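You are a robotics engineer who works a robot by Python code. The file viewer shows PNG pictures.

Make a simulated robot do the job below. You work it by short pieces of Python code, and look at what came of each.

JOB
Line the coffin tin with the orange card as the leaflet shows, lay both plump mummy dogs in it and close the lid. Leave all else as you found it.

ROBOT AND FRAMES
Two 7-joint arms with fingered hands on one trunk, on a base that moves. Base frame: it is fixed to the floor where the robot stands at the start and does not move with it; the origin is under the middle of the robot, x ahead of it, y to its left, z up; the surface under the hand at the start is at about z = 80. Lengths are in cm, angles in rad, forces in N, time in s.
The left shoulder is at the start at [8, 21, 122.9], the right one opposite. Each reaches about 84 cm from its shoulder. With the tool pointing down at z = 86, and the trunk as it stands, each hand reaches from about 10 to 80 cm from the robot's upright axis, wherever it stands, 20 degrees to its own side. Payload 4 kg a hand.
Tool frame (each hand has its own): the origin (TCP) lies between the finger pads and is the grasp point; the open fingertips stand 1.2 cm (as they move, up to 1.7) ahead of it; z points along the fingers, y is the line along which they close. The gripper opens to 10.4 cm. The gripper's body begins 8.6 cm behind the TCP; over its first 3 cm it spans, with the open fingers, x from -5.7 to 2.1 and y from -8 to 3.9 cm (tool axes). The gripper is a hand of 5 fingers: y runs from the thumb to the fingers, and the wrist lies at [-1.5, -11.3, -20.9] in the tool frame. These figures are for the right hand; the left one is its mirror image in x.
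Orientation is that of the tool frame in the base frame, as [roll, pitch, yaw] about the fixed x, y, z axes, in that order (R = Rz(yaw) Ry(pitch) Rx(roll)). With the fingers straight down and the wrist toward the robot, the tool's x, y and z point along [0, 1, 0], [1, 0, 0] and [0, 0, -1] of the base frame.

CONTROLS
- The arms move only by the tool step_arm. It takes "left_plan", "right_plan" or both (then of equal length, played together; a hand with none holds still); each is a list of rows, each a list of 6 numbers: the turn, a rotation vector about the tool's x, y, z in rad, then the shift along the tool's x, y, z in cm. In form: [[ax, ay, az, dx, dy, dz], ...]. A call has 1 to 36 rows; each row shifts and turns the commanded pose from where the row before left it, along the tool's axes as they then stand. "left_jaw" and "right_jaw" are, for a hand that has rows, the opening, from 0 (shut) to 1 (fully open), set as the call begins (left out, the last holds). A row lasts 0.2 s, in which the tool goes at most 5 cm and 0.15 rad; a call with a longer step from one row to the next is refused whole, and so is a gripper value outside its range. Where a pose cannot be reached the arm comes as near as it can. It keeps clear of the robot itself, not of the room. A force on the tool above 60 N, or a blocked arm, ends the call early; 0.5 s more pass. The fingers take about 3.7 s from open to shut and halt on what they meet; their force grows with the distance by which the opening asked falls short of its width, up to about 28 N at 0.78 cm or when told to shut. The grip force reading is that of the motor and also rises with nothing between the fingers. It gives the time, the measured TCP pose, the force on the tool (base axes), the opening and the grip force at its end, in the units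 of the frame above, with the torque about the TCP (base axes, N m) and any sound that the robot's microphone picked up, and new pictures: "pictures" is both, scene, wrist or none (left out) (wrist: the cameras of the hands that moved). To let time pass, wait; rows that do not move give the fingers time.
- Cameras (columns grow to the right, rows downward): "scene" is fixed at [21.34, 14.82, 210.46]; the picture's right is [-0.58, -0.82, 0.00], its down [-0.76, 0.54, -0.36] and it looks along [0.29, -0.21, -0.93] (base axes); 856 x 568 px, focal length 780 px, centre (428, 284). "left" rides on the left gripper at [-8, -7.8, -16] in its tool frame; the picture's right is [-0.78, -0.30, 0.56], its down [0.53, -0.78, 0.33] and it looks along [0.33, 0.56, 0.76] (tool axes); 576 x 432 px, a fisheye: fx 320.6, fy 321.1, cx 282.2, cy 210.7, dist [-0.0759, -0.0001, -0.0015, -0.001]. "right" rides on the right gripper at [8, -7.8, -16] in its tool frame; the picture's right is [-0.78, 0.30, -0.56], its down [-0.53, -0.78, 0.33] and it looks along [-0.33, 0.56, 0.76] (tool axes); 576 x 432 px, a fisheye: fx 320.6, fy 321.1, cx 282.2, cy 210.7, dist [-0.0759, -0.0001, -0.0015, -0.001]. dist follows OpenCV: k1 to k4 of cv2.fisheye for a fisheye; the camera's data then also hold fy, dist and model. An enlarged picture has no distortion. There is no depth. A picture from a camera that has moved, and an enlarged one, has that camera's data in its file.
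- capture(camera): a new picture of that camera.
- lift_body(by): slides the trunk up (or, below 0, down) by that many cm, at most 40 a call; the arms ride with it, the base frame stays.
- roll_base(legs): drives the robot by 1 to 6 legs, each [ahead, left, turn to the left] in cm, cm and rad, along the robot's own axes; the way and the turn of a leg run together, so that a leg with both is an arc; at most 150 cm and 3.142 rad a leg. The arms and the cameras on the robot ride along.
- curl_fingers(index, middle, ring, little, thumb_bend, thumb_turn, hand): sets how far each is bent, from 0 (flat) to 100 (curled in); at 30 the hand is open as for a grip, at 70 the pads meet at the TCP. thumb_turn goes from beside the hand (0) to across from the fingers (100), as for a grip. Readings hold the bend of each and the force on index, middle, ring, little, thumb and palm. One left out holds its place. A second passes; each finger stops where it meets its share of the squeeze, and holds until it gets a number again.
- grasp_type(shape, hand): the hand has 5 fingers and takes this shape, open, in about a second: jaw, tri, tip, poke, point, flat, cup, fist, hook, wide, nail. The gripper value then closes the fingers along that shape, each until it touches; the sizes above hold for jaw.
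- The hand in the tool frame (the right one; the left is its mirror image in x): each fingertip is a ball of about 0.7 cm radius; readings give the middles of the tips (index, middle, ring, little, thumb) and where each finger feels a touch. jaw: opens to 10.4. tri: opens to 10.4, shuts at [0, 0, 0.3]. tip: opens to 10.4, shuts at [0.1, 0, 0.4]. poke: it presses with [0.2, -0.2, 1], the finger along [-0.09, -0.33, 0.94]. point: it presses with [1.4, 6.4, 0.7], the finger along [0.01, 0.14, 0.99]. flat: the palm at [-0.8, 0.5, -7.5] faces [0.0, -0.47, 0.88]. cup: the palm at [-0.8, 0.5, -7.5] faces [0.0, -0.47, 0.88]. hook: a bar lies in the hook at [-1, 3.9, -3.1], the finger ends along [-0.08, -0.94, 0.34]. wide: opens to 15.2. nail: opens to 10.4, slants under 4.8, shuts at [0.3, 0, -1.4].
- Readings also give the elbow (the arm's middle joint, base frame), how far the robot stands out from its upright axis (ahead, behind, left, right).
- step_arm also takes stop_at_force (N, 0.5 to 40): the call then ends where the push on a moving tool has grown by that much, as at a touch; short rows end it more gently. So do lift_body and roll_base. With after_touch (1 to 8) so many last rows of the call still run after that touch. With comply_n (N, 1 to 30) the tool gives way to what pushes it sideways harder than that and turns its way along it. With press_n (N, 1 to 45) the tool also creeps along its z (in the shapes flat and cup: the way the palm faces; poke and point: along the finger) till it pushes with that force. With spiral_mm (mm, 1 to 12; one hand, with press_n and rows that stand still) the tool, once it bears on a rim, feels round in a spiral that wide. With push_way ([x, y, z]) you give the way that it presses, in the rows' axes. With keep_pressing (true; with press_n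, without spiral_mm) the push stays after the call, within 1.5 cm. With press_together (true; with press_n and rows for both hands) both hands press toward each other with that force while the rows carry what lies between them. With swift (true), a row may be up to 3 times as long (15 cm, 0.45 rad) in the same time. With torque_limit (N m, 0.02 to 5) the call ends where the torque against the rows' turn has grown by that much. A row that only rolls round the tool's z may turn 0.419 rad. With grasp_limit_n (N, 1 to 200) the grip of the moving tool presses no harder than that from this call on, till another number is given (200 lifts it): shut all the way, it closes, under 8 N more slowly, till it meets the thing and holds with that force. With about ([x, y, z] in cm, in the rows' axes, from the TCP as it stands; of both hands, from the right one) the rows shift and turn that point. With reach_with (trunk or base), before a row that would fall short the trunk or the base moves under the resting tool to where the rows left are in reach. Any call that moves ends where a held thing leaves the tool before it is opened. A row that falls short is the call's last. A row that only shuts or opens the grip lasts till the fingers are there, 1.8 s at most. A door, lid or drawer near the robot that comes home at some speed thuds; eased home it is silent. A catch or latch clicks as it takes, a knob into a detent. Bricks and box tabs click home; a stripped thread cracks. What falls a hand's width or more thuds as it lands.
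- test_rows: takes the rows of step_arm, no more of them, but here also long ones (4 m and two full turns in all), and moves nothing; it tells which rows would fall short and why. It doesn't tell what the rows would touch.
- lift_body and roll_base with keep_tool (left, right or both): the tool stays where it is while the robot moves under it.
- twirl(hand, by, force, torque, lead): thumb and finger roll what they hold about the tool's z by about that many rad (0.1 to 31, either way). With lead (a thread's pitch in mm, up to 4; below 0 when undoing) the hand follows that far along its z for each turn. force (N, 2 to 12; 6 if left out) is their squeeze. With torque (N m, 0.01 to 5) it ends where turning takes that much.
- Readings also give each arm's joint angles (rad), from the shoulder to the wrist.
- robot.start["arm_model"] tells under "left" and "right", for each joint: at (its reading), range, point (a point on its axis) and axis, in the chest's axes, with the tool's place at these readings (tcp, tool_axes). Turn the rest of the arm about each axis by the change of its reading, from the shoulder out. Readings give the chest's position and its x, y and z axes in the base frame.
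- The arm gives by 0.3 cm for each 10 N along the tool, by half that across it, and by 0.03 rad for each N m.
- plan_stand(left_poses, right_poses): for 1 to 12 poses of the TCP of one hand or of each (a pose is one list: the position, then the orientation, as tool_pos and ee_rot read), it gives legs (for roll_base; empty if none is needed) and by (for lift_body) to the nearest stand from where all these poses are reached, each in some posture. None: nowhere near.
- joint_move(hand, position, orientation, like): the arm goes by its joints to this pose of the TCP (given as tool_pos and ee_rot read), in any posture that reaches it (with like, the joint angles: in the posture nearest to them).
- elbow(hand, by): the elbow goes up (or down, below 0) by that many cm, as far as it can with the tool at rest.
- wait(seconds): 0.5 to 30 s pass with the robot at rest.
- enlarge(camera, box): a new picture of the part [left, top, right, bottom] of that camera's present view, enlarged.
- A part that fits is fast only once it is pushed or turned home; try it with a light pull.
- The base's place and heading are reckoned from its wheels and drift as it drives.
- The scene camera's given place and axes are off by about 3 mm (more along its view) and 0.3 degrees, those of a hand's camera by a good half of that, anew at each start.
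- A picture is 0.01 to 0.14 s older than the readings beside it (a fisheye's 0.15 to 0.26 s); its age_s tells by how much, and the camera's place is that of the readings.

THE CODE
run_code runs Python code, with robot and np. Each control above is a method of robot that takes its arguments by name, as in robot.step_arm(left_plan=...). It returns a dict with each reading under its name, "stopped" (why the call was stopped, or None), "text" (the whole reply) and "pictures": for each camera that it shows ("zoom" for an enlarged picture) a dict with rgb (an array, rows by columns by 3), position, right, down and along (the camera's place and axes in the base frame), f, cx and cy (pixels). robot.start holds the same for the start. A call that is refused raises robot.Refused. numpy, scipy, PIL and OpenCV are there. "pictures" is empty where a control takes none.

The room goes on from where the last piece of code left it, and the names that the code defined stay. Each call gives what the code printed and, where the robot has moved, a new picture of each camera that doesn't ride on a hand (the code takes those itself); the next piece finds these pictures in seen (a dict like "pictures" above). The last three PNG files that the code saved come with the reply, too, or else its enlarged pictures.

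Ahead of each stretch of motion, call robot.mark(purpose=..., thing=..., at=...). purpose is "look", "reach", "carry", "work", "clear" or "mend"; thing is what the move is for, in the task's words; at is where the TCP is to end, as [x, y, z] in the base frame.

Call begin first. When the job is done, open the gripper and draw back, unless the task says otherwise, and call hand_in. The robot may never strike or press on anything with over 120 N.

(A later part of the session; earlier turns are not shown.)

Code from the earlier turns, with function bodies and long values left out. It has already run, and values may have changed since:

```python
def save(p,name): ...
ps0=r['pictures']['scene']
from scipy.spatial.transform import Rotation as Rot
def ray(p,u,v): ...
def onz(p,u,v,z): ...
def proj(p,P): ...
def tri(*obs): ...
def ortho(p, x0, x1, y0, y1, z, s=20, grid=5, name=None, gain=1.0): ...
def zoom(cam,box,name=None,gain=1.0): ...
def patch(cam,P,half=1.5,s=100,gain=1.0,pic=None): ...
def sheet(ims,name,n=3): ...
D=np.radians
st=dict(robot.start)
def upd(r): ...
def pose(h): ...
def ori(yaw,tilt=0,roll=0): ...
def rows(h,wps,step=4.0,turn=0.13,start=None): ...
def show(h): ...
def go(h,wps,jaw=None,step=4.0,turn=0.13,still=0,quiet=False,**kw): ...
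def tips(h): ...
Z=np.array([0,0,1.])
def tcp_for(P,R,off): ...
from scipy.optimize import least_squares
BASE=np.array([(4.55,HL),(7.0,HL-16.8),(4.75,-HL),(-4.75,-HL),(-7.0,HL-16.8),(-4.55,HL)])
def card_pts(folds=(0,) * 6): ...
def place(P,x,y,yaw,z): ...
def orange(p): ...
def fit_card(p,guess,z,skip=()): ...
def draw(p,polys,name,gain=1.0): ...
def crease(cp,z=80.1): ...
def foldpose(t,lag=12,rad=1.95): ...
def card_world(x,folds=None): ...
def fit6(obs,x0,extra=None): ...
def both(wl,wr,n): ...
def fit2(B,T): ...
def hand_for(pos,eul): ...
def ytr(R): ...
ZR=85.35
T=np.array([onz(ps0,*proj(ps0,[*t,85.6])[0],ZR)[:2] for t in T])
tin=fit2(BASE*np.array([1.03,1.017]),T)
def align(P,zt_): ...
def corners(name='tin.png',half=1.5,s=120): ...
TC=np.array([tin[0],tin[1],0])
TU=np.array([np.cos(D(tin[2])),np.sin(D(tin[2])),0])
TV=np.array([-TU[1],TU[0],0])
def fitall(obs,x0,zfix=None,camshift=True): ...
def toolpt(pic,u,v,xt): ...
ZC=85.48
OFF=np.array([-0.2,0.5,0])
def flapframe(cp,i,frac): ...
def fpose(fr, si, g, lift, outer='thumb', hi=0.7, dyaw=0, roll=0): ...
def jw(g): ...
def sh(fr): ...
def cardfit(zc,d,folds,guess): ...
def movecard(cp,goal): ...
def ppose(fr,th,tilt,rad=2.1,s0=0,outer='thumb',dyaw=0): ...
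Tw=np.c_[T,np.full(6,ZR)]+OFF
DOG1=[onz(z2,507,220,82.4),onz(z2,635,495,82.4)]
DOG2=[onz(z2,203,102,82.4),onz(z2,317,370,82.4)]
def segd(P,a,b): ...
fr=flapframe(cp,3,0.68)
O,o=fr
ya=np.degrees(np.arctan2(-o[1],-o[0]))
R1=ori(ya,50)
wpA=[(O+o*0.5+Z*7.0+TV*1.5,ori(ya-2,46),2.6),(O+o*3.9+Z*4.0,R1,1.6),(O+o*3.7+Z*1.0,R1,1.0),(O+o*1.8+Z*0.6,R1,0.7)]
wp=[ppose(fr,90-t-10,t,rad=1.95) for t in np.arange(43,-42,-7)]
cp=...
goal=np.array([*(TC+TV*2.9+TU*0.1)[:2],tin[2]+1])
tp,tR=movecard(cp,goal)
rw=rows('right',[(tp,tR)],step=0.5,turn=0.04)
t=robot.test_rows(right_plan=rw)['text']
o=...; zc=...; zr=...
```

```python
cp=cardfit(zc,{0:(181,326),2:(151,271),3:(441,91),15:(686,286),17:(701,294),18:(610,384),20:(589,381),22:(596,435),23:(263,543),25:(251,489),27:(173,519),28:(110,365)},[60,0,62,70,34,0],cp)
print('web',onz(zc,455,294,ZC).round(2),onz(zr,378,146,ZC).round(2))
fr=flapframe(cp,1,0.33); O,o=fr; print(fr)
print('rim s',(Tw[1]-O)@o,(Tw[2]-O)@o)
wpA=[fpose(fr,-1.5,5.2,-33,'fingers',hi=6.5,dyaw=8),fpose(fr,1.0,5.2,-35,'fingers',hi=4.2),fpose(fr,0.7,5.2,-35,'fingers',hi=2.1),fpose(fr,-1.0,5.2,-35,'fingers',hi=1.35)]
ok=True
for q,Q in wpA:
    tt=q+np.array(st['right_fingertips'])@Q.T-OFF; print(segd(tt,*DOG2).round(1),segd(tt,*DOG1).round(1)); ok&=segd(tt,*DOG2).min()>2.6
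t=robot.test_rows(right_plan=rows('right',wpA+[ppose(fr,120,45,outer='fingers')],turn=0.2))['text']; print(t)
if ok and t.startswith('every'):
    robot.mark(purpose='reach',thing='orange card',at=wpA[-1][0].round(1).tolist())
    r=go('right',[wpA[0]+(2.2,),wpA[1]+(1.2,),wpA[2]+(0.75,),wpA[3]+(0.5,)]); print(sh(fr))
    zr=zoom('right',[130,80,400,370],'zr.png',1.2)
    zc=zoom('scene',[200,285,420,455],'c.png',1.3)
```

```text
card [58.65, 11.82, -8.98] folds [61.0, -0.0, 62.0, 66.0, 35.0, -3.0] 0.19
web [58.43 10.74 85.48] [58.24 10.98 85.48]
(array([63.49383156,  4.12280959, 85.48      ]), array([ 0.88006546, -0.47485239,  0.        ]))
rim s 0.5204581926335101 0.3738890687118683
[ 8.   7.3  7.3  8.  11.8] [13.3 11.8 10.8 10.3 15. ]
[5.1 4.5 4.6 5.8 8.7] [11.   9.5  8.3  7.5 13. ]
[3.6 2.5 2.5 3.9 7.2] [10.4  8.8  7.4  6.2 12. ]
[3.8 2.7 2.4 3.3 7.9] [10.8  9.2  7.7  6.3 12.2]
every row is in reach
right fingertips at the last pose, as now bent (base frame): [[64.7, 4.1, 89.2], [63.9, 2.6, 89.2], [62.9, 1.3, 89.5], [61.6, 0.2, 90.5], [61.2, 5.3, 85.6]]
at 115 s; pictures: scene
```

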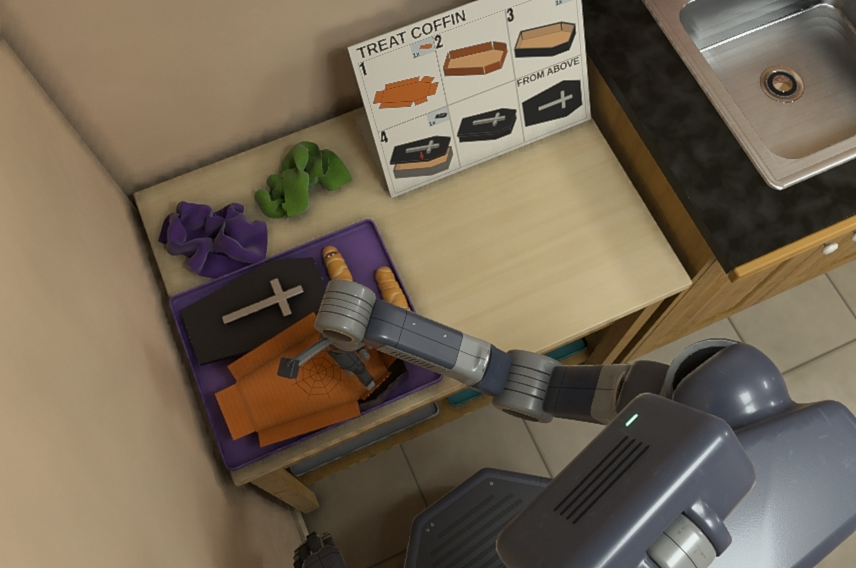

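```python
OFF=np.array([-0.2,0.4,0])
fr=flapframe(cp,1,0.25); O,o=fr
wpA=[fpose(fr,-1.5,5.2,-33,'fingers',hi=7.0,dyaw=8),fpose(fr,1.0,5.2,-35,'fingers',hi=4.4,roll=-3),fpose(fr,0.65,5.2,-35,'fingers',hi=2.3,roll=-3),fpose(fr,-1.0,5.2,-35,'fingers',hi=1.4,roll=-3)]
ok=True
for q,Q in wpA:
    tt=q+np.array(st['right_fingertips'])@Q.T-OFF; print(segd(tt,*DOG2).round(1)); ok&=segd(tt,*DOG2).min()>2.7
t=robot.test_rows(right_plan=rows('right',wpA,turn=0.2))['text']; print(t)
if ok and t.startswith('every'):
    robot.mark(purpose='reach',thing='orange card',at=wpA[-1][0].round(1).tolist())
    r=go('right',[wpA[0]+(2.2,),wpA[1]+(1.2,),wpA[2]+(0.75,),wpA[3]+(0.5,)]); print(sh(fr))
    zr=zoom('right',[130,80,400,370],'zr.png',1.2)
    zc=zoom('scene',[200,285,420,455],'c.png',1.3)
```

```text
[ 8.7  8.   7.8  8.5 12.4]
[5.5 4.8 4.9 6.1 9. ]
[4.  3.  2.8 4.1 7.5]
[4.1 3.  2.5 3.3 8.1]
every row is in reach
right fingertips at the last pose, as now bent (base frame): [[66.9, 3.2, 83.8], [66.1, 1.7, 83.9], [65.5, 0.3, 84.3], [65.6, -1.5, 85.3], [62.9, 4.9, 86.8]]
at 115 s; pictures: scene
```

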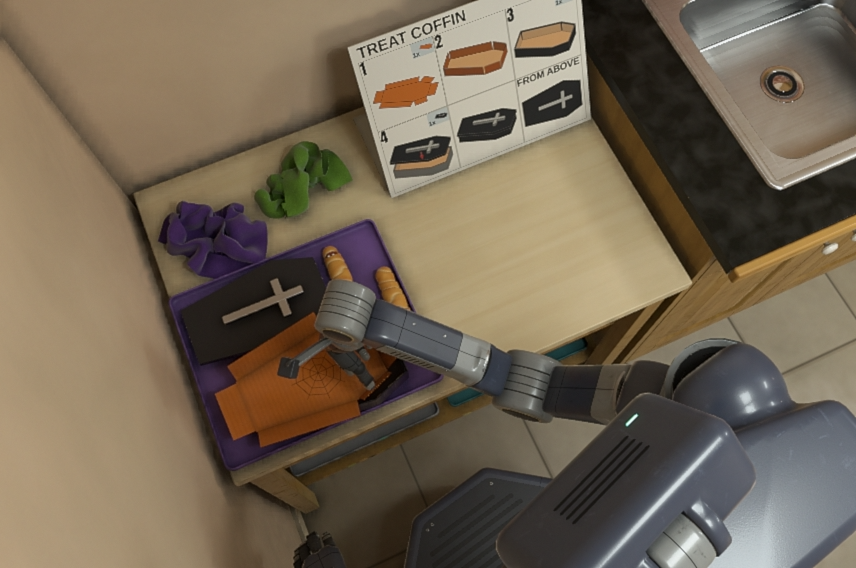

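```python
wpA=[fpose(fr,-1.5,5.2,-33,'fingers',hi=7.0,dyaw=8),fpose(fr,1.0,5.2,-35,'fingers',hi=4.4,roll=-3),fpose(fr,0.65,5.2,-35,'fingers',hi=2.4,roll=-3),fpose(fr,-0.85,5.2,-35,'fingers',hi=1.55,roll=-3)]
robot.mark(purpose='reach',thing='orange card',at=wpA[-1][0].round(1).tolist())
r=go('right',[wpA[0]+(2.2,),wpA[1]+(1.2,),wpA[2]+(0.75,),wpA[3]+(0.5,)]); print(sh(fr))
zr=zoom('right',[130,80,400,370],'zr.png',1.2)
zc=zoom('scene',[200,285,420,455],'c.png',1.3)
```

```text
stopped: None t 118.7
  tool_pos [65.05, 3.65, 85.69]
  ee_rot [-2.562, 0.052, 1.076]
  wrist_force [-1.0, -1.3, -0.4]
  wrist_torque [0.01, -0.01, -0.02]
  grip_width 3.75
  grasp_force 0.1
  finger forces [0.0, 0.1, 0.0, 0.0, 0.1, 0.1]
  fingertips [[0.57, 2.61, 0.42], [-1.17, 2.56, 0.41], [-2.71, 2.67, 0.0], [-4.25, 2.9, -1.19], [0.01, -2.54, 0.27]]
  joint angles [-0.44, 0.998, -0.059, 0.663, -0.035, -1.665, 0.96]
  elbow [40.15, -11.35, 104.84]
[[3.5, -1.6], [3.47, -1.47], [3.78, -1.11], [4.62, -0.16], [-0.73, 1.37]]
at 119 s; pictures: scene, zr.png, c.png
```

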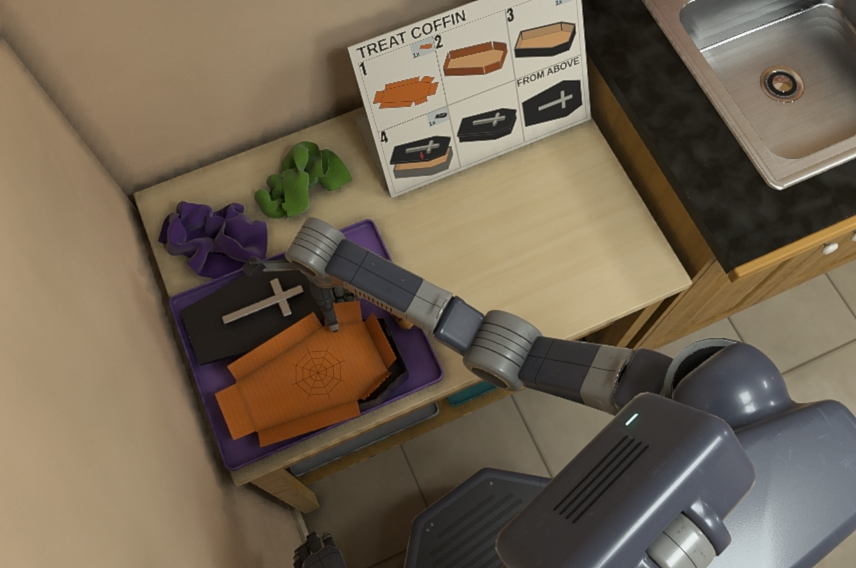

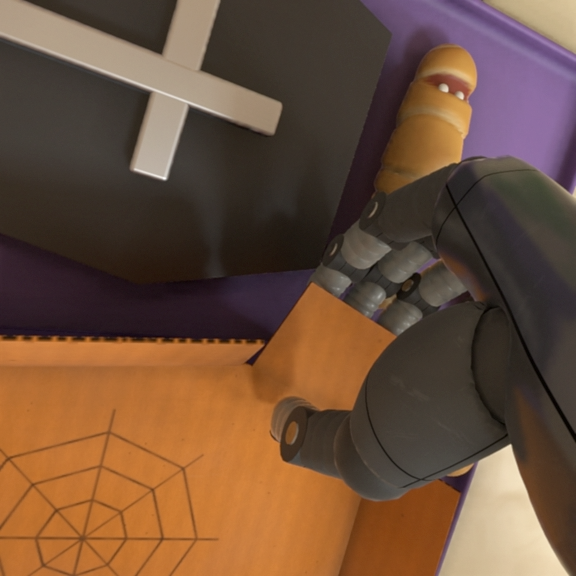

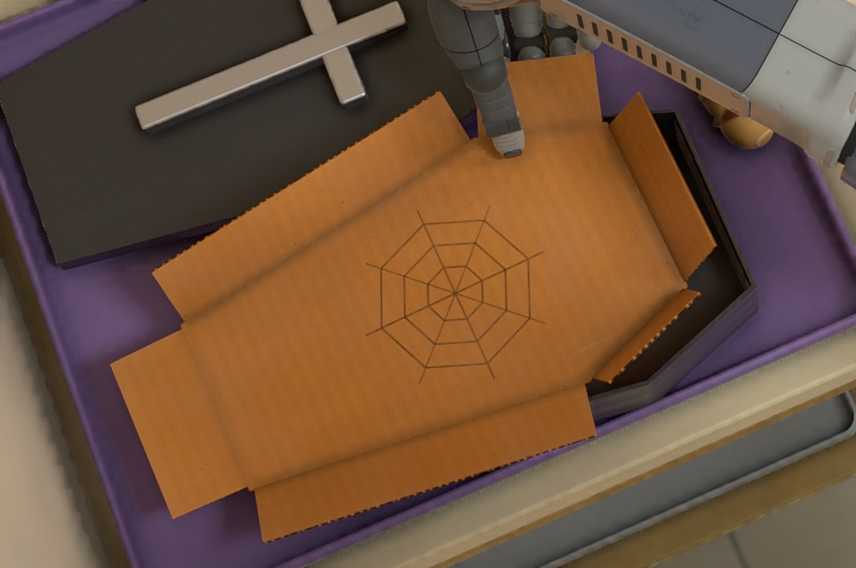

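```python
spec=[(0.26,-0.9,4.65,-30,1.2),(0.28,-0.8,4.1,-24,1.0),(0.3,-0.5,3.6,-17,0.95),(0.31,-0.55,3.6,-10,0.95),(0.31,-0.6,3.6,-3,1.0),(0.31,-0.7,3.6,4,1.0)]
wp=[fpose(flapframe(cp,1,f_),a,g,l,'fingers',hi=h) for f_,a,g,l,h in spec]; fr=flapframe(cp,1,0.31)
wp2=[ppose(fr,th,t,s0=-0.2,outer='fingers') for th,t in [(55,8),(70,11),(86,15),(98,21),(106,27),(113,33),(119,39),(124,44)]]
robot.mark(purpose='work',thing='orange card',at=wp2[-1][0].round(1).tolist())
r=go('right',wp,jaw=jw(3.6),turn=0.15); print(sh(fr))
zr=zoom('right',[130,80,400,370],'zr0.png',1.2)
if sum(st['right_finger forces'][:3])>0.45:
    r=go('right',wp2,jaw=0,grasp_limit_n=16,still=1); print(sh(fr))
zr=zoom('right',[60,80,400,400],'zr.png',1.2)
zc=zoom('scene',[200,285,420,455],'c.png',1.3)
```

```text
stopped: None t 120.4
  tool_pos [64.49, 3.61, 87.07]
  ee_rot [3.035, -0.001, 1.077]
  wrist_force [0.0, -0.1, 0.6]
  wrist_torque [0.03, 0.01, 0.01]
  grip_width 1.62
  grasp_force 2.1
  finger forces [0.6, 0.1, 0.1, 0.5, 0.8, 0.1]
  fingertips [[0.57, 1.21, 0.26], [-1.07, 1.28, 0.27], [-2.63, 1.43, -0.01], [-4.35, 1.62, -1.26], [0.05, -1.02, 0.05]]
  joint angles [-0.534, 0.663, -0.34, 1.168, -0.517, -1.588, 1.258]
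  elbow [33.18, -13.18, 98.19]
  right_touch: [[0.65, 1.46, -1.01], -, -, [-4.17, 1.16, -0.89], [-0.03, -0.43, 0.64]]
[[2.3, 1.46], [2.38, 1.46], [2.49, 1.75], [2.55, 3.01], [0.07, 1.43]]
stopped: None t 122.9
  tool_pos [62.33, 4.74, 87.52]
  ee_rot [2.373, 0.001, 1.078]
  wrist_force [0.0, -1.4, 0.0]
  wrist_torque [0.02, 0.04, -0.05]
  grip_width 0.33
  grasp_force 16.2
  finger forces [8.3, 3.4, 0.5, 0.1, 12.4, 0.1]
  fingertips [[0.62, 0.79, 0.42], [-1.16, 0.67, 0.44], [-2.72, 0.76, 0.0], [-4.18, 1.19, -1.3], [0.05, -0.28, 0.05]]
  joint angles [-0.66, 0.55, -0.616, 0.981, -1.096, -1.639, 1.703]
  elbow [30.41, -13.7, 96.55]
  right_touch: [[0.62, 0.39, 0.16], [-0.99, 0.14, 0.22], [-2.72, 0.3, -0.25], -, [0.07, 0.19, 0.37]]
[[-0.51, 2.29], [-0.57, 2.19], [-0.82, 2.57], [-1.4, 3.81], [-1.53, 1.81]]
at 123 s; pictures: scene, zr0.png, zr.png, c.png
```

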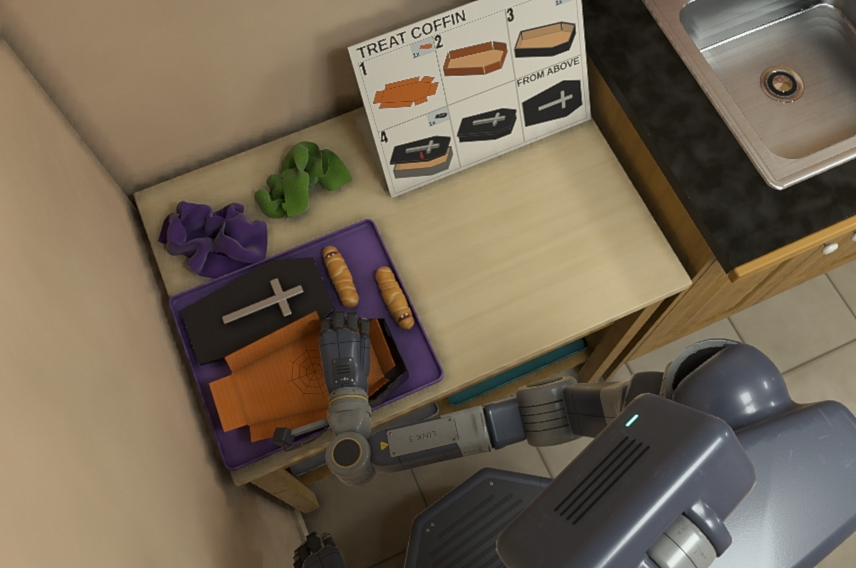

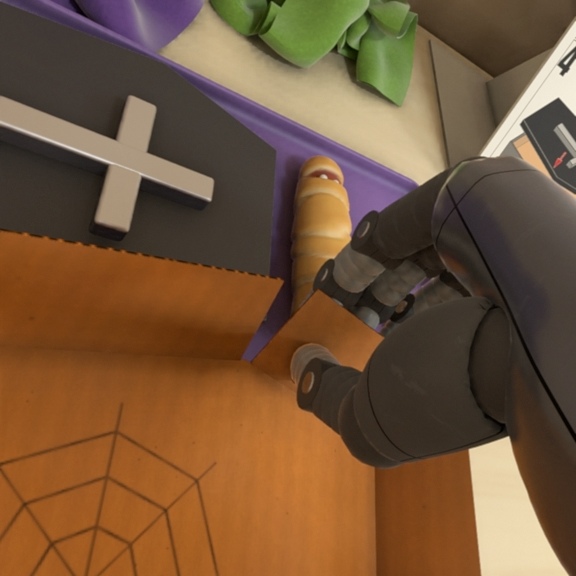

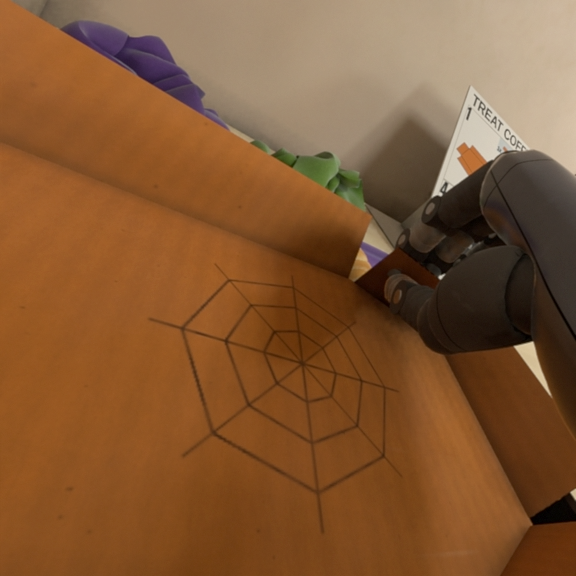

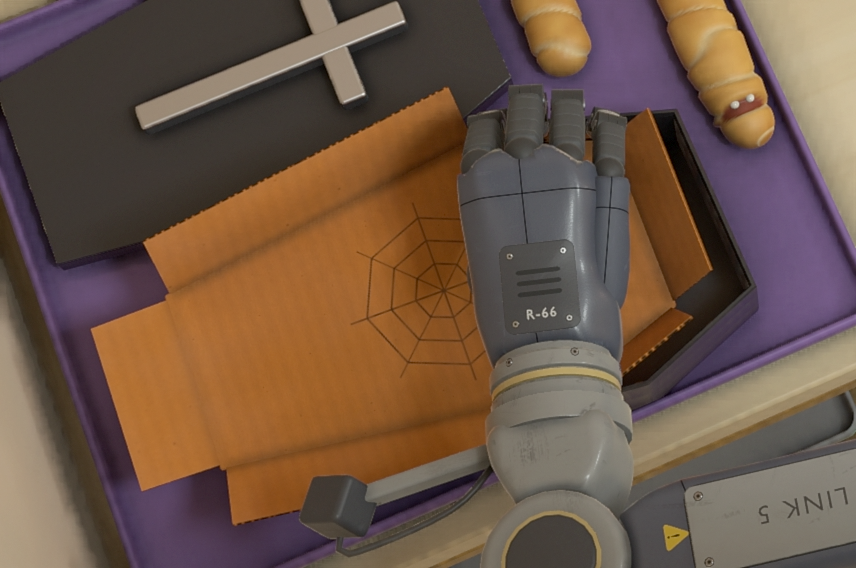

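```python
d={0:(166,297),2:(143,242),3:(448,87),12:(648,108),13:(711,269),15:(675,305),17:(693,318),23:(233,525),25:(222,468),27:(142,491),28:(91,329)}
x,err=fitall([(zc,d),(zr,{3:(371,216),5:(352,280),7:(398,249),15:(532,523)})],[*cp[:2],ZC,0,0,cp[2],60,115,62,66,34,0]); print(x.round(1).tolist(),err)
cp=cardfit(zc,d,[60,115,62,66,34,0],cp)
p,R=pose('right'); frn=flapframe(cp,1,0.31); pin=p+R@np.array([0,0.25,0.25]); print('pinch s,h',(pin-frn[0])@frn[1],pin[2]-ZC)
print('tin head corners now',onz(zc,677,109,ZR).round(2),onz(zc,757,287,ZR).round(2),' before',onz(ps0,*proj(ps0,[60.23,-3.76,85.6])[0],ZR).round(2),onz(ps0,*proj(ps0,[50.3,-1.95,85.6])[0],ZR).round(2))
corners()
```

```text
[59.4, 12.2, 84.7, 3.5, -2.3, -13.5, 57.3, 113.5, 59.3, 64.8, 34.2, 2.5, 0.5, -0.2, -1.0] 0.2008494794640334
card [59.12, 12.19, -14.26] folds [59.0, 115.0, 59.0, 63.0, 32.0, 5.0] 0.31
pinch s,h -0.785466707235286 2.0340586376719187
tin head corners now [60.11 -3.59 85.35] [50.17 -1.61 85.35]  before [60.32 -3.8  85.35] [50.37 -1.99 85.35]
at 123 s; pictures: tin.png
```

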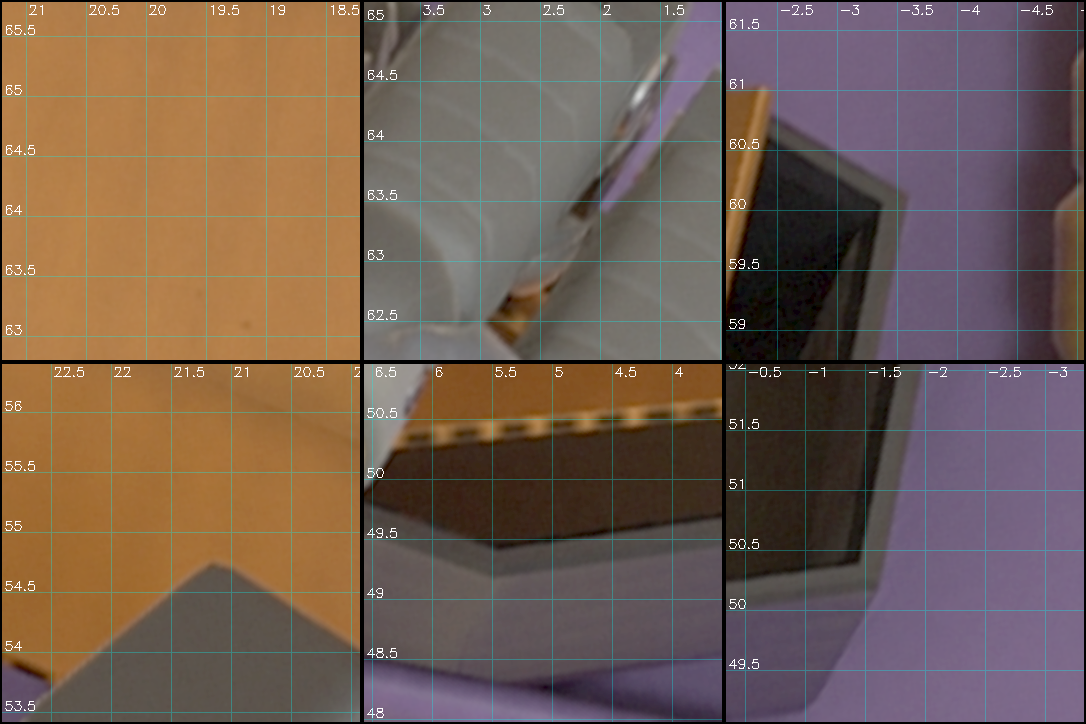

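```python
T0=(np.c_[T,np.zeros(6)]-np.array([tin[0],tin[1],0]))@Rot.from_euler('z',tin[2],degrees=True).as_matrix(); print(T0.round(2))
def settin(d):
    global tin,T,TC,TU,TV
    k=list(d); tin=least_squares(lambda q:(place(T0[k],*q,0)[:,:2]-np.array([d[i] for i in k])).ravel(),tin).x
    T=place(T0,*tin,0)[:,:2]; TC=np.array([tin[0],tin[1],0]); TU=np.array([np.cos(D(tin[2])),np.sin(D(tin[2])),0]); TV=np.array([-TU[1],TU[0],0]); print('tin',tin.round(2))
settin({2:(60.05,-3.37),3:(50.39,-1.44),4:(49.43,5.47)})
p,R=pose('right'); frn=flapframe(cp,1,0.31)
dy=ytr(R)[0]-np.degrees(np.arctan2(frn[1][1],frn[1][0]))
d0=p-ppose(frn,113,44,outer='fingers',dyaw=dy)[0]; print(dy,d0)
goal=np.array([*(TC-TV*0.05)[:2],tin[2]]); wp=[]
for k in np.linspace(0,1,9)[1:]:
    frk=flapframe(cp+(goal-cp)*k,1,0.31); q,Q=ppose(frk,113-33*k,44-42*k,outer='fingers',dyaw=dy)
    wp.append((q+d0+R@np.array([0,0.5,0])-Q@np.array([0,0.5,0])+Z*0.25*min(1,2*k),Q))
robot.mark(purpose='carry',thing='orange card',at=wp[-1][0].round(1).tolist())
r=go('right',wp,still=2)
zr=zoom('right',[0,60,400,432],'zr.png',1.2)
zc=zoom('scene',[220,285,440,455]); draw(zc,[(np.c_[T,np.full(6,ZR)],(0,255,255))],'c.png',1.3)
corners()
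```

```text
[[  4.76  11.8    0.  ]
 [  7.22  -5.27   0.  ]
 [  4.92 -11.83   0.  ]
 [ -4.91 -11.84   0.  ]
 [ -7.22  -5.24   0.  ]
 [ -4.77  11.81   0.  ]]
tin [ 57.54   9.2  -11.33]
5.4299056617682915 [-0.24917181  0.20862811 -0.24655973]
stopped: None t 124.9
  tool_pos [62.26, 1.21, 88.13]
  ee_rot [3.106, 0.001, 1.134]
  wrist_force [0.5, -0.1, -0.7]
  wrist_torque [-0.01, -0.02, -0.03]
  grip_width 0.32
  grasp_force 16.3
  finger forces [8.4, 3.4, 0.3, 0.0, 12.0, 0.1]
  fingertips [[0.62, 0.79, 0.42], [-1.16, 0.67, 0.44], [-2.72, 0.76, 0.0], [-4.18, 1.19, -1.3], [0.05, -0.28, 0.05]]
  joint angles [-0.473, 0.579, -0.321, 1.363, -0.459, -1.642, 1.108]
  elbow [31.98, -15.47, 96.88]
  left_mean force: [-0.22, -0.1, -0.04]
  right_mean force: [0.36, -0.14, -0.31]
  right_touch: [[0.66, 0.44, 0.19], [-1.0, 0.26, 0.25], -, -, [0.04, 0.26, 0.22]]
at 125 s; pictures: scene, zr.png, c.png, tin.png
```

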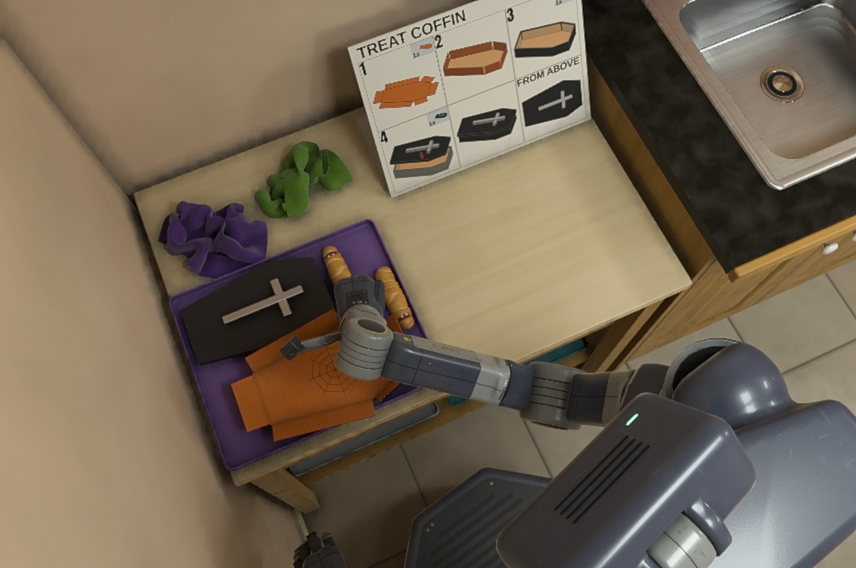

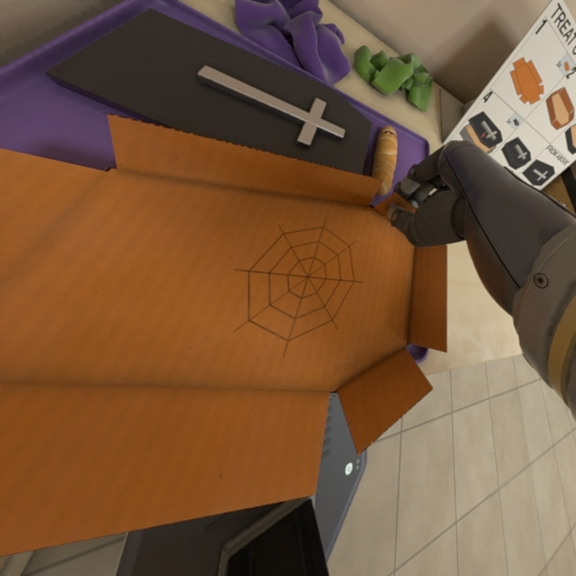

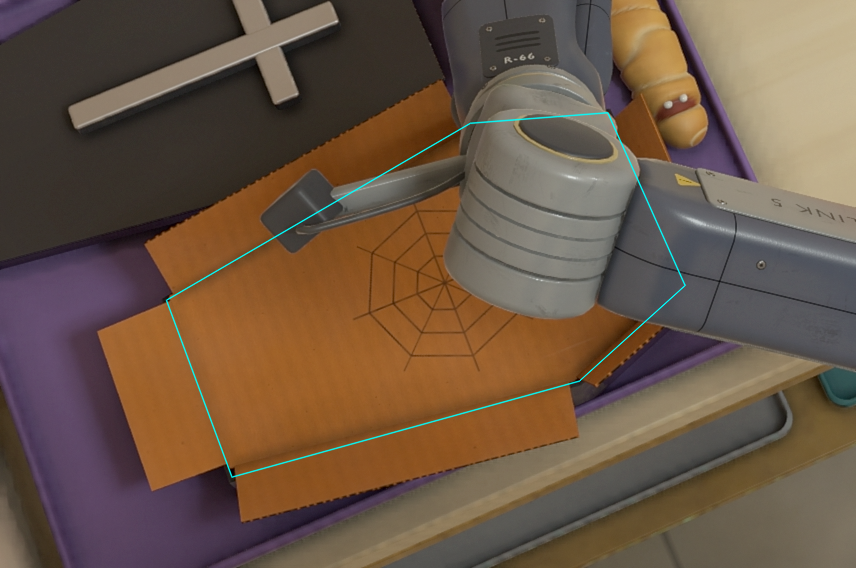

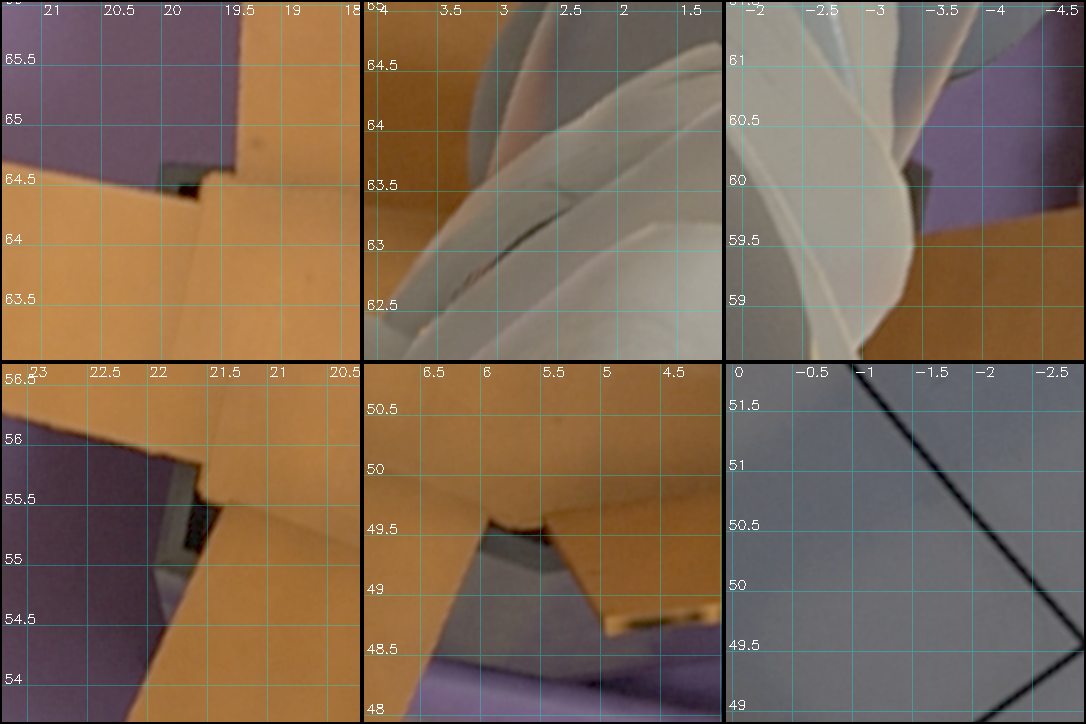

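```python
d={2:(144,245),3:(442,81),12:(642,93),22:(578,436),23:(241,522),27:(151,490),28:(97,332),0:tuple(proj(zc,[64.6,19.68,ZR])[0]),25:tuple(proj(zc,[55.55,21.58,ZR])[0]),20:tuple(proj(zc,[49.54,5.7,ZR])[0])}
x,err=fitall([(zc,d),(zr,{0:(113,169),2:(108,114),3:(381,180),5:(372,207),13:(447,351),15:(407,346),17:(433,388),18:(358,454),20:(334,392),22:(315,496)})],[*goal[:2],ZC,0,0,goal[2],60,80,62,66,34,0]); print(x.round(1).tolist(),err)
print(card_world(x,x[6:12])[[0,5,10,15,20,25]].round(2))
p,R=pose('right')
Rz=Rot.from_euler('z',1.4,degrees=True).as_matrix(); c=np.array([56,10.5,0])
tp=c+Rz@(p-c)+np.array([-0.03,-0.15,0]); print(tp-p)
robot.mark(purpose='carry',thing='orange card',at=(tp-Z*0.7).round(1).tolist())
r=go('right',[(tp,Rz@R,0.12),(tp-Z*0.8,Rz@R,0.15)],stop_at_force=2.5,still=2); print(tips('right'))
zr=zoom('right',[0,60,400,432],'zr.png',1.2)
zc=zoom('scene',[220,285,440,455]); draw(zc,[(np.c_[T,np.full(6,ZR)],(0,255,255))],'c.png',1.3)
corners()
```

```text
[57.7, 9.3, 84.9, 0.5, -1.0, -12.4, 59.0, 80.0, 57.8, 64.8, 34.5, 5.1, 0.5, -0.3, -0.8] 0.260103349539218
[[64.6  19.64 85.06]
 [63.4   2.71 84.95]
 [59.84 -3.06 84.85]
 [50.56 -1.03 84.68]
 [49.73  5.71 84.7 ]
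 [55.71 21.59 84.89]]
[0.19510626 0.0057186  0.        ]
stopped: None t 127.1
  tool_pos [62.51, 1.26, 87.35]
  ee_rot [3.103, 0.004, 1.149]
  wrist_force [0.0, 0.1, 0.1]
  wrist_torque [-0.01, 0.02, -0.03]
  grip_width 0.32
  grasp_force 15.7
  finger forces [8.9, 3.4, 0.3, 0.1, 12.6, 0.1]
  fingertips [[0.62, 0.79, 0.42], [-1.16, 0.67, 0.44], [-2.72, 0.76, 0.0], [-4.18, 1.19, -1.3], [0.13, -0.37, 0.11]]
  joint angles [-0.468, 0.569, -0.323, 1.349, -0.456, -1.609, 1.103]
  elbow [31.69, -15.22, 96.48]
  left_mean force: [0.36, 0.7, 0.13]
  right_mean force: [-0.31, 0.17, 0.32]
  right_touch: [[0.67, 0.37, 0.23], [-0.96, 0.18, 0.15], -, -, [0.08, 0.1, 0.29]]
[[ 6.350e+01  1.490e+00  8.696e+01]
 [ 6.266e+01 -8.000e-02  8.694e+01]
 [ 6.209e+01 -1.530e+00  8.739e+01]
 [ 6.184e+01 -3.010e+00  8.871e+01]
 [ 6.223e+01  1.530e+00  8.723e+01]]
at 127 s; pictures: scene, zr.png, c.png, tin.png
```

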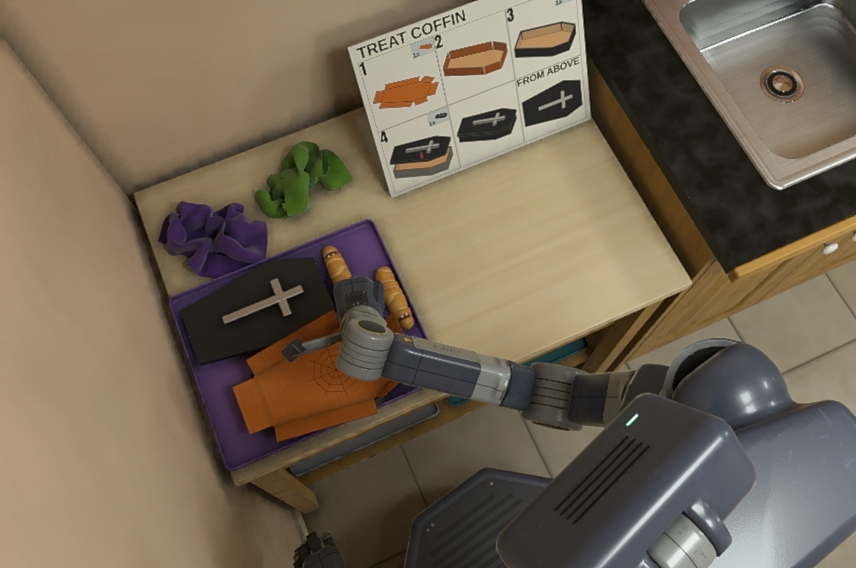

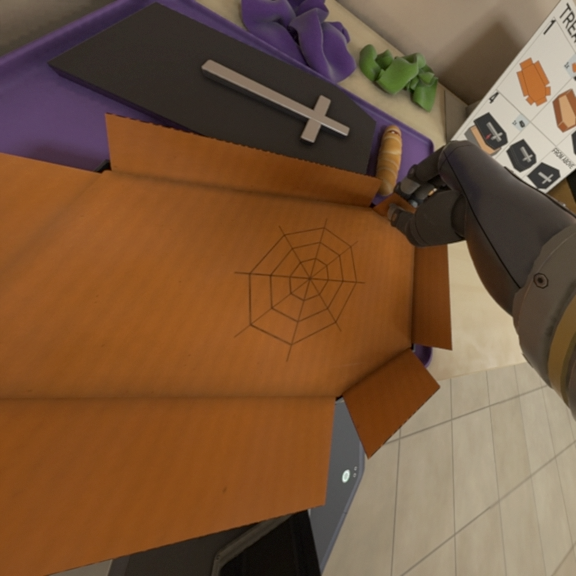

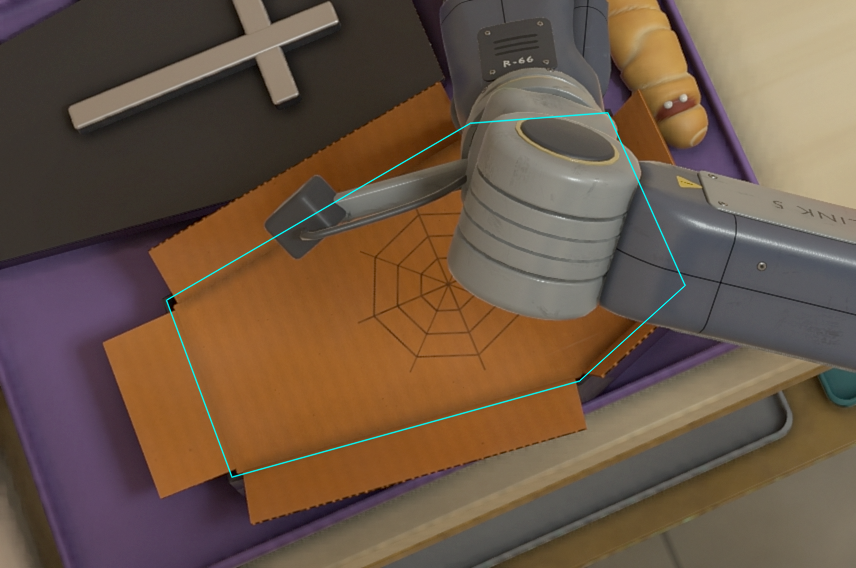

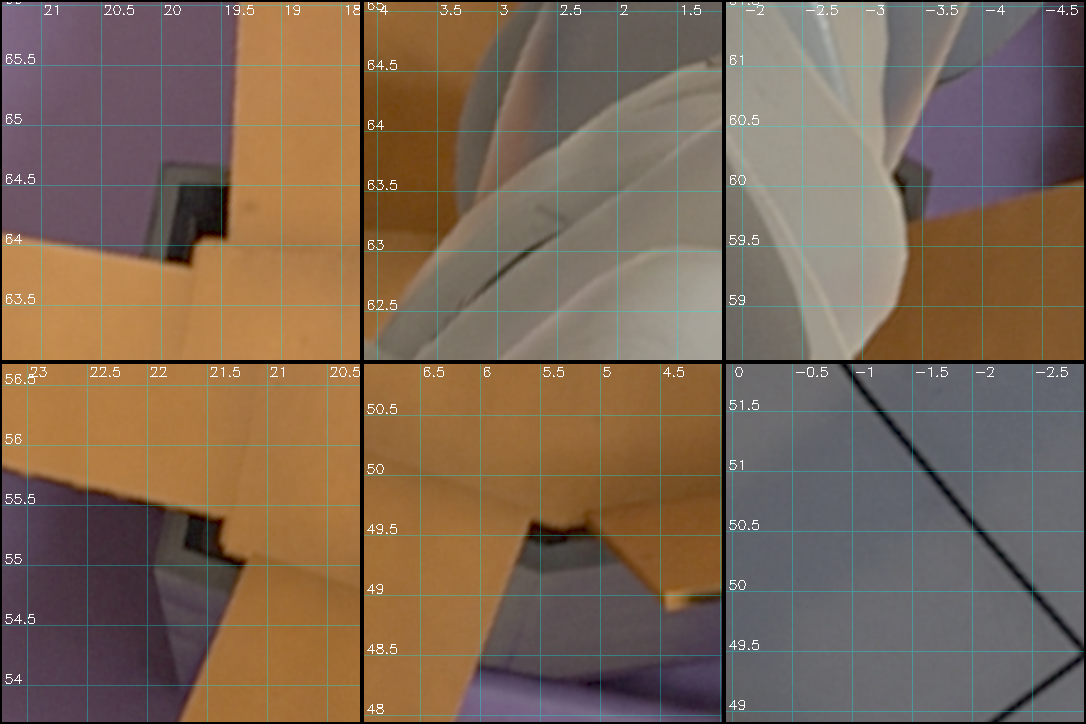

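```python
p,R=pose('right')
robot.mark(purpose='clear',thing='orange card',at=(p+Z*4).round(1).tolist())
rw=[[0.]*6]*3+rows('right',[(p+Z*4.2,R,1.1),(np.array([54,7.5,93]),ori(-21,22),3.0)])
r=upd(robot.step_arm(right_plan=rw,right_jaw=jw(5.2))); show('right')
zr=zoom('right',[0,60,400,432],'zr.png',1.2)
zc=zoom('scene',[220,285,440,455]); draw(zc,[(np.c_[T,np.full(6,ZR)],(0,255,255))],'c.png',1.3)
corners()
```

```text
stopped: None t 131.4
  tool_pos [54.05, 7.4, 93.13]
  ee_rot [2.757, -0.003, 1.206]
  wrist_force [0.3, 0.0, 0.6]
  wrist_torque [0.03, 0.01, 0.01]
  grip_width 3.7
  grasp_force 0.0
  finger forces [0.0, 0.0, 0.0, 0.1, 0.0, 0.1]
  fingertips [[0.62, 2.55, 0.43], [-1.07, 2.62, 0.42], [-2.69, 2.63, 0.03], [-4.23, 2.85, -1.14], [-0.03, -2.66, 0.3]]
  joint angles [-0.681, 0.513, -0.571, 1.504, -0.794, -1.827, 1.302]
  elbow [29.19, -13.94, 96.01]
at 131 s; pictures: scene, zr.png, c.png, tin.png
```

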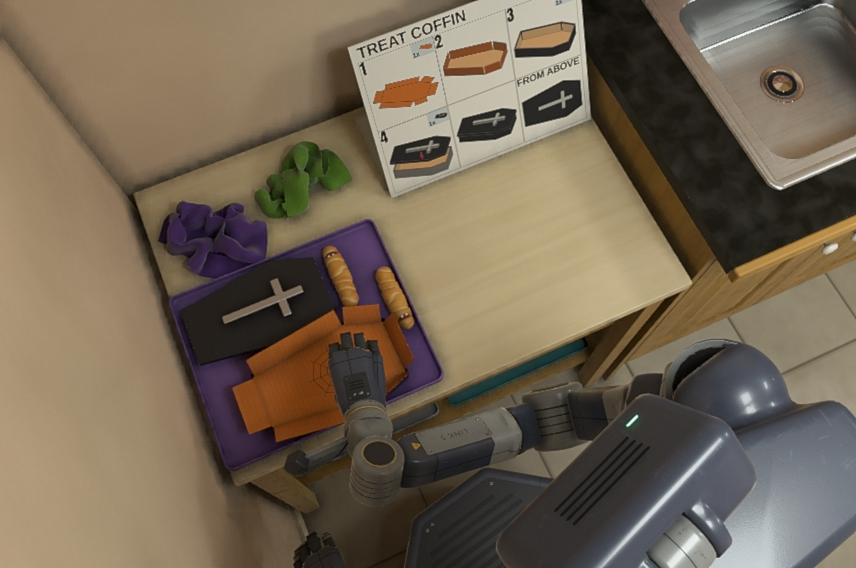

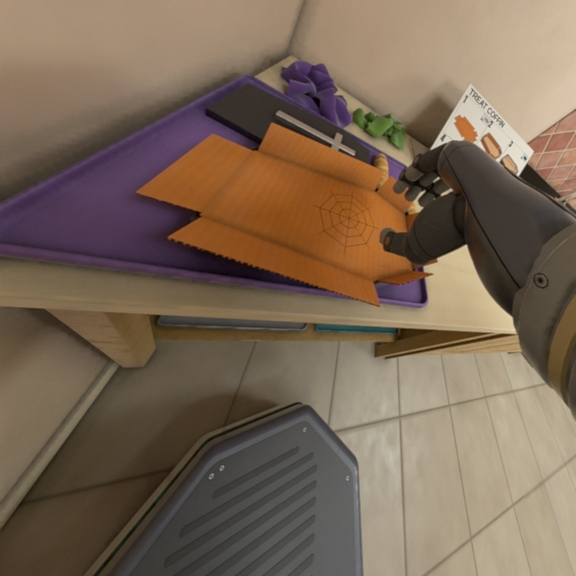

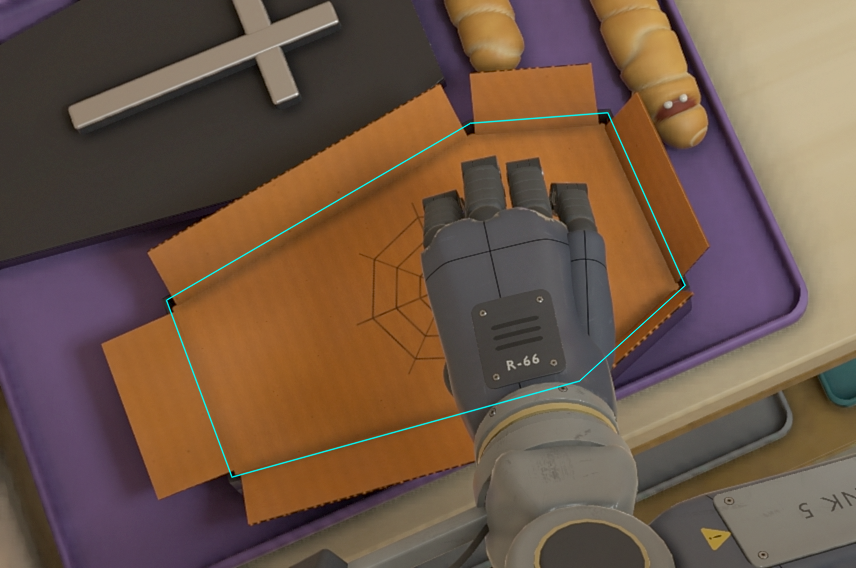

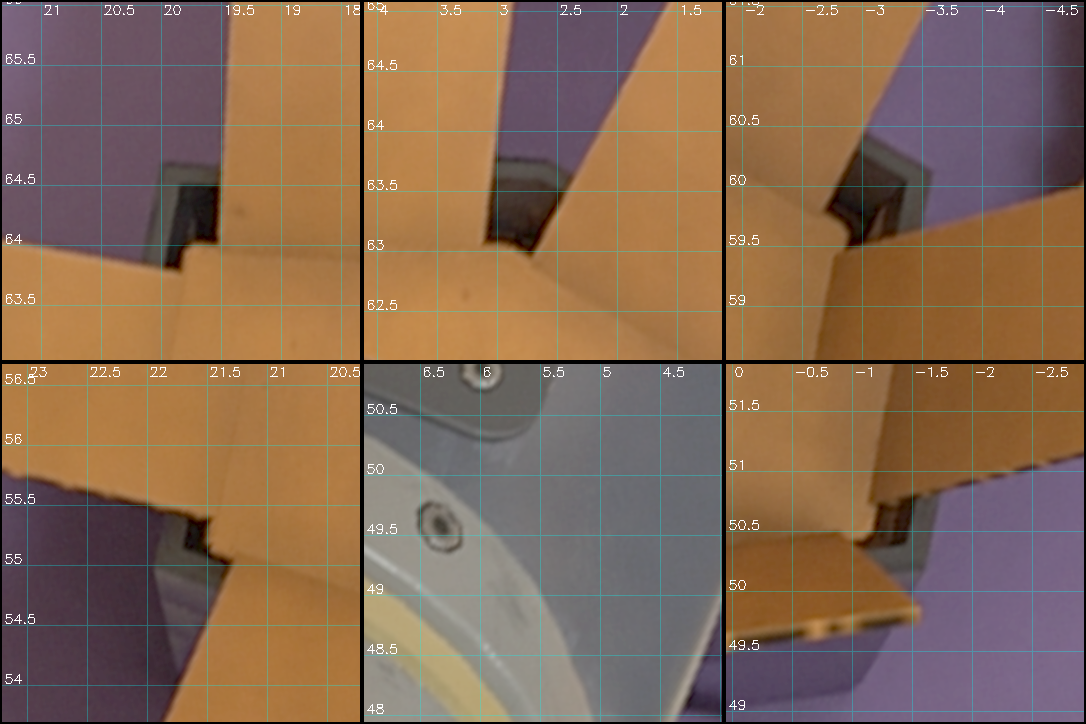

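```python
cp=fit2(BASE,np.array([(64.05,19.8),(63.15,2.85),(59.85,-2.95),(50.52,-1.17),(49.5,5.45),(55.07,21.48)])); print(cp)
fr=flapframe(cp,4,0.5); O,o=fr; ya=np.degrees(np.arctan2(-o[1],-o[0])); R1=ori(ya,36)
q=O+o*1.45+Z*1.45
wpA=[(q-R1[:,2]*4.6+Z*1.0,R1,2.2),(q-R1[:,2]*2.6,R1,1.2),(q,R1,0.8)]
wp=[ppose(fr,90-t-13,t,rad=1.95) for t in np.linspace(29,-42,11)]
t=robot.test_rows(right_plan=rows('right',wpA+wp,turn=0.2))['text']; print(t)
if t.startswith('every'):
    robot.mark(purpose='reach',thing='orange card',at=q.round(1).tolist())
    r=go('right',wpA); print(sh(fr))
    zr=zoom('right',[60,80,400,400],'zr0.png',1.4)
```

```text
[ 57.3510583    9.27873623 -10.8986378 ]
every row is in reach
right fingertips at the last pose, as now bent (base frame): [[55.0, 13.5, 85.1], [54.5, 11.9, 85.1], [54.2, 10.3, 85.4], [54.6, 8.6, 86.2], [51.2, 14.2, 88.8]]
stopped: None t 134.2
  tool_pos [50.66, 14.33, 86.89]
  ee_rot [2.517, 0.002, 1.242]
  wrist_force [0.4, -0.1, -0.3]
  wrist_torque [-0.01, -0.01, 0.02]
  grip_width 3.7
  grasp_force 0.1
  finger forces [0.0, 0.1, 0.0, 0.0, 0.0, 0.0]
  fingertips [[0.62, 2.55, 0.43], [-1.07, 2.62, 0.42], [-2.69, 2.63, 0.03], [-4.23, 2.85, -1.14], [-0.03, -2.66, 0.3]]
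  joint angles [-0.932, 0.576, -0.661, 1.047, -0.908, -1.799, 1.693]
  elbow [28.23, -10.42, 96.83]
[[-0.84, 2.55], [-0.9, 2.6], [-0.69, 2.93], [-0.19, 4.01], [3.47, -0.39]]
at 134 s; pictures: scene, zr0.png
```

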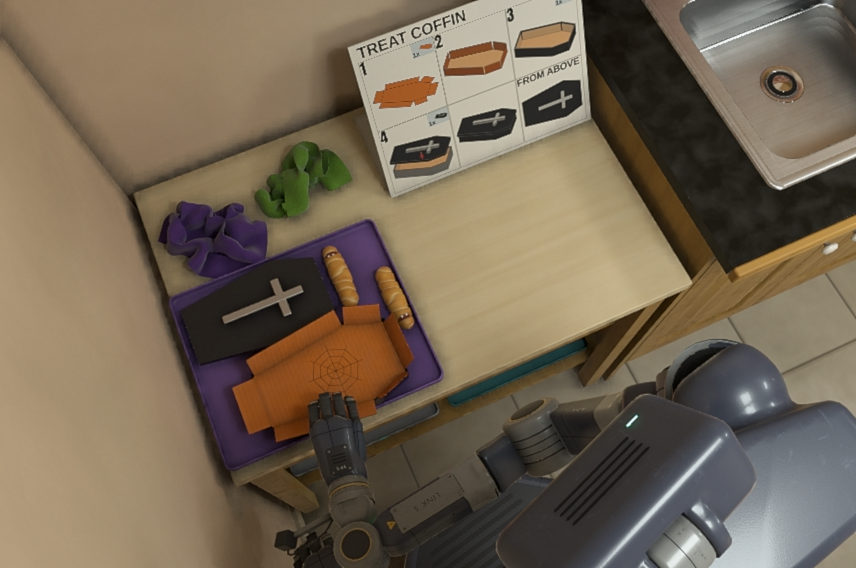

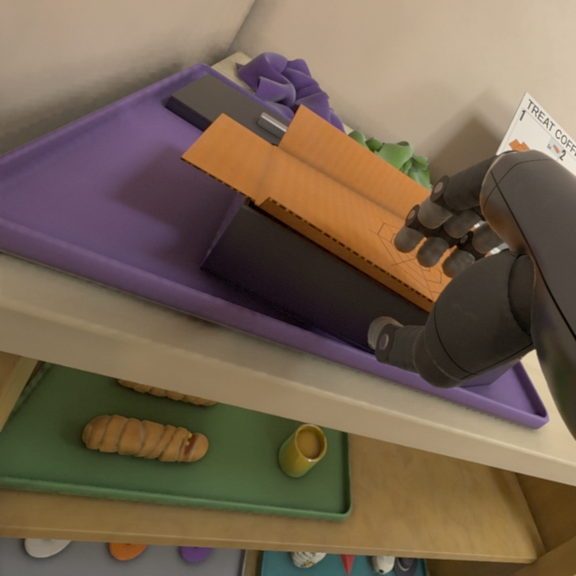

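```python
print(st['right_bend'])
robot.mark(purpose='work',thing='orange card',at=wp[-1][0].round(1).tolist())
r=upd(robot.curl_fingers(hand='right',index=78,middle=76,ring=65,little=65,thumb_bend=76)); show('right'); print(sh(fr),st['right_bend'])
zr=zoom('right',[60,80,400,400],'zr0.png',1.4)
corners()
```

```text
[55.0, 55.0, 56.0, 56.0, 55.0, 100.0]
stopped: None t 135.5
  tool_pos [50.65, 14.37, 86.94]
  ee_rot [2.517, 0.002, 1.242]
  wrist_force [0.0, -0.1, 0.9]
  wrist_torque [-0.03, 0.03, 0.02]
  grip_width 0.0
  grasp_force 11.6
  finger forces [5.9, 6.3, 0.1, 0.1, 12.1, 0.0]
  fingertips [[0.73, 1.04, 0.11], [-1.01, 0.85, -0.06], [-2.73, 1.28, -0.03], [-4.27, 1.6, -1.31], [0.29, -0.26, 0.06]]
  joint angles [-0.932, 0.576, -0.661, 1.047, -0.908, -1.799, 1.691]
  elbow [28.23, -10.42, 96.83]
  left_mean force: [0.0, -0.03, -0.1]
  right_mean force: [-0.24, -0.22, -0.01]
  right_touch: [[0.71, 0.54, 0.11], [-0.86, 0.44, 0.16], -, -, [0.23, 0.25, -0.07]]
[[0.6, 1.98], [0.85, 2.01], [0.46, 2.24], [0.94, 3.47], [1.68, 1.26]] [71.0, 71.0, 65.0, 65.0, 73.0, 100.0]
at 136 s; pictures: scene, zr0.png, tin.png
```

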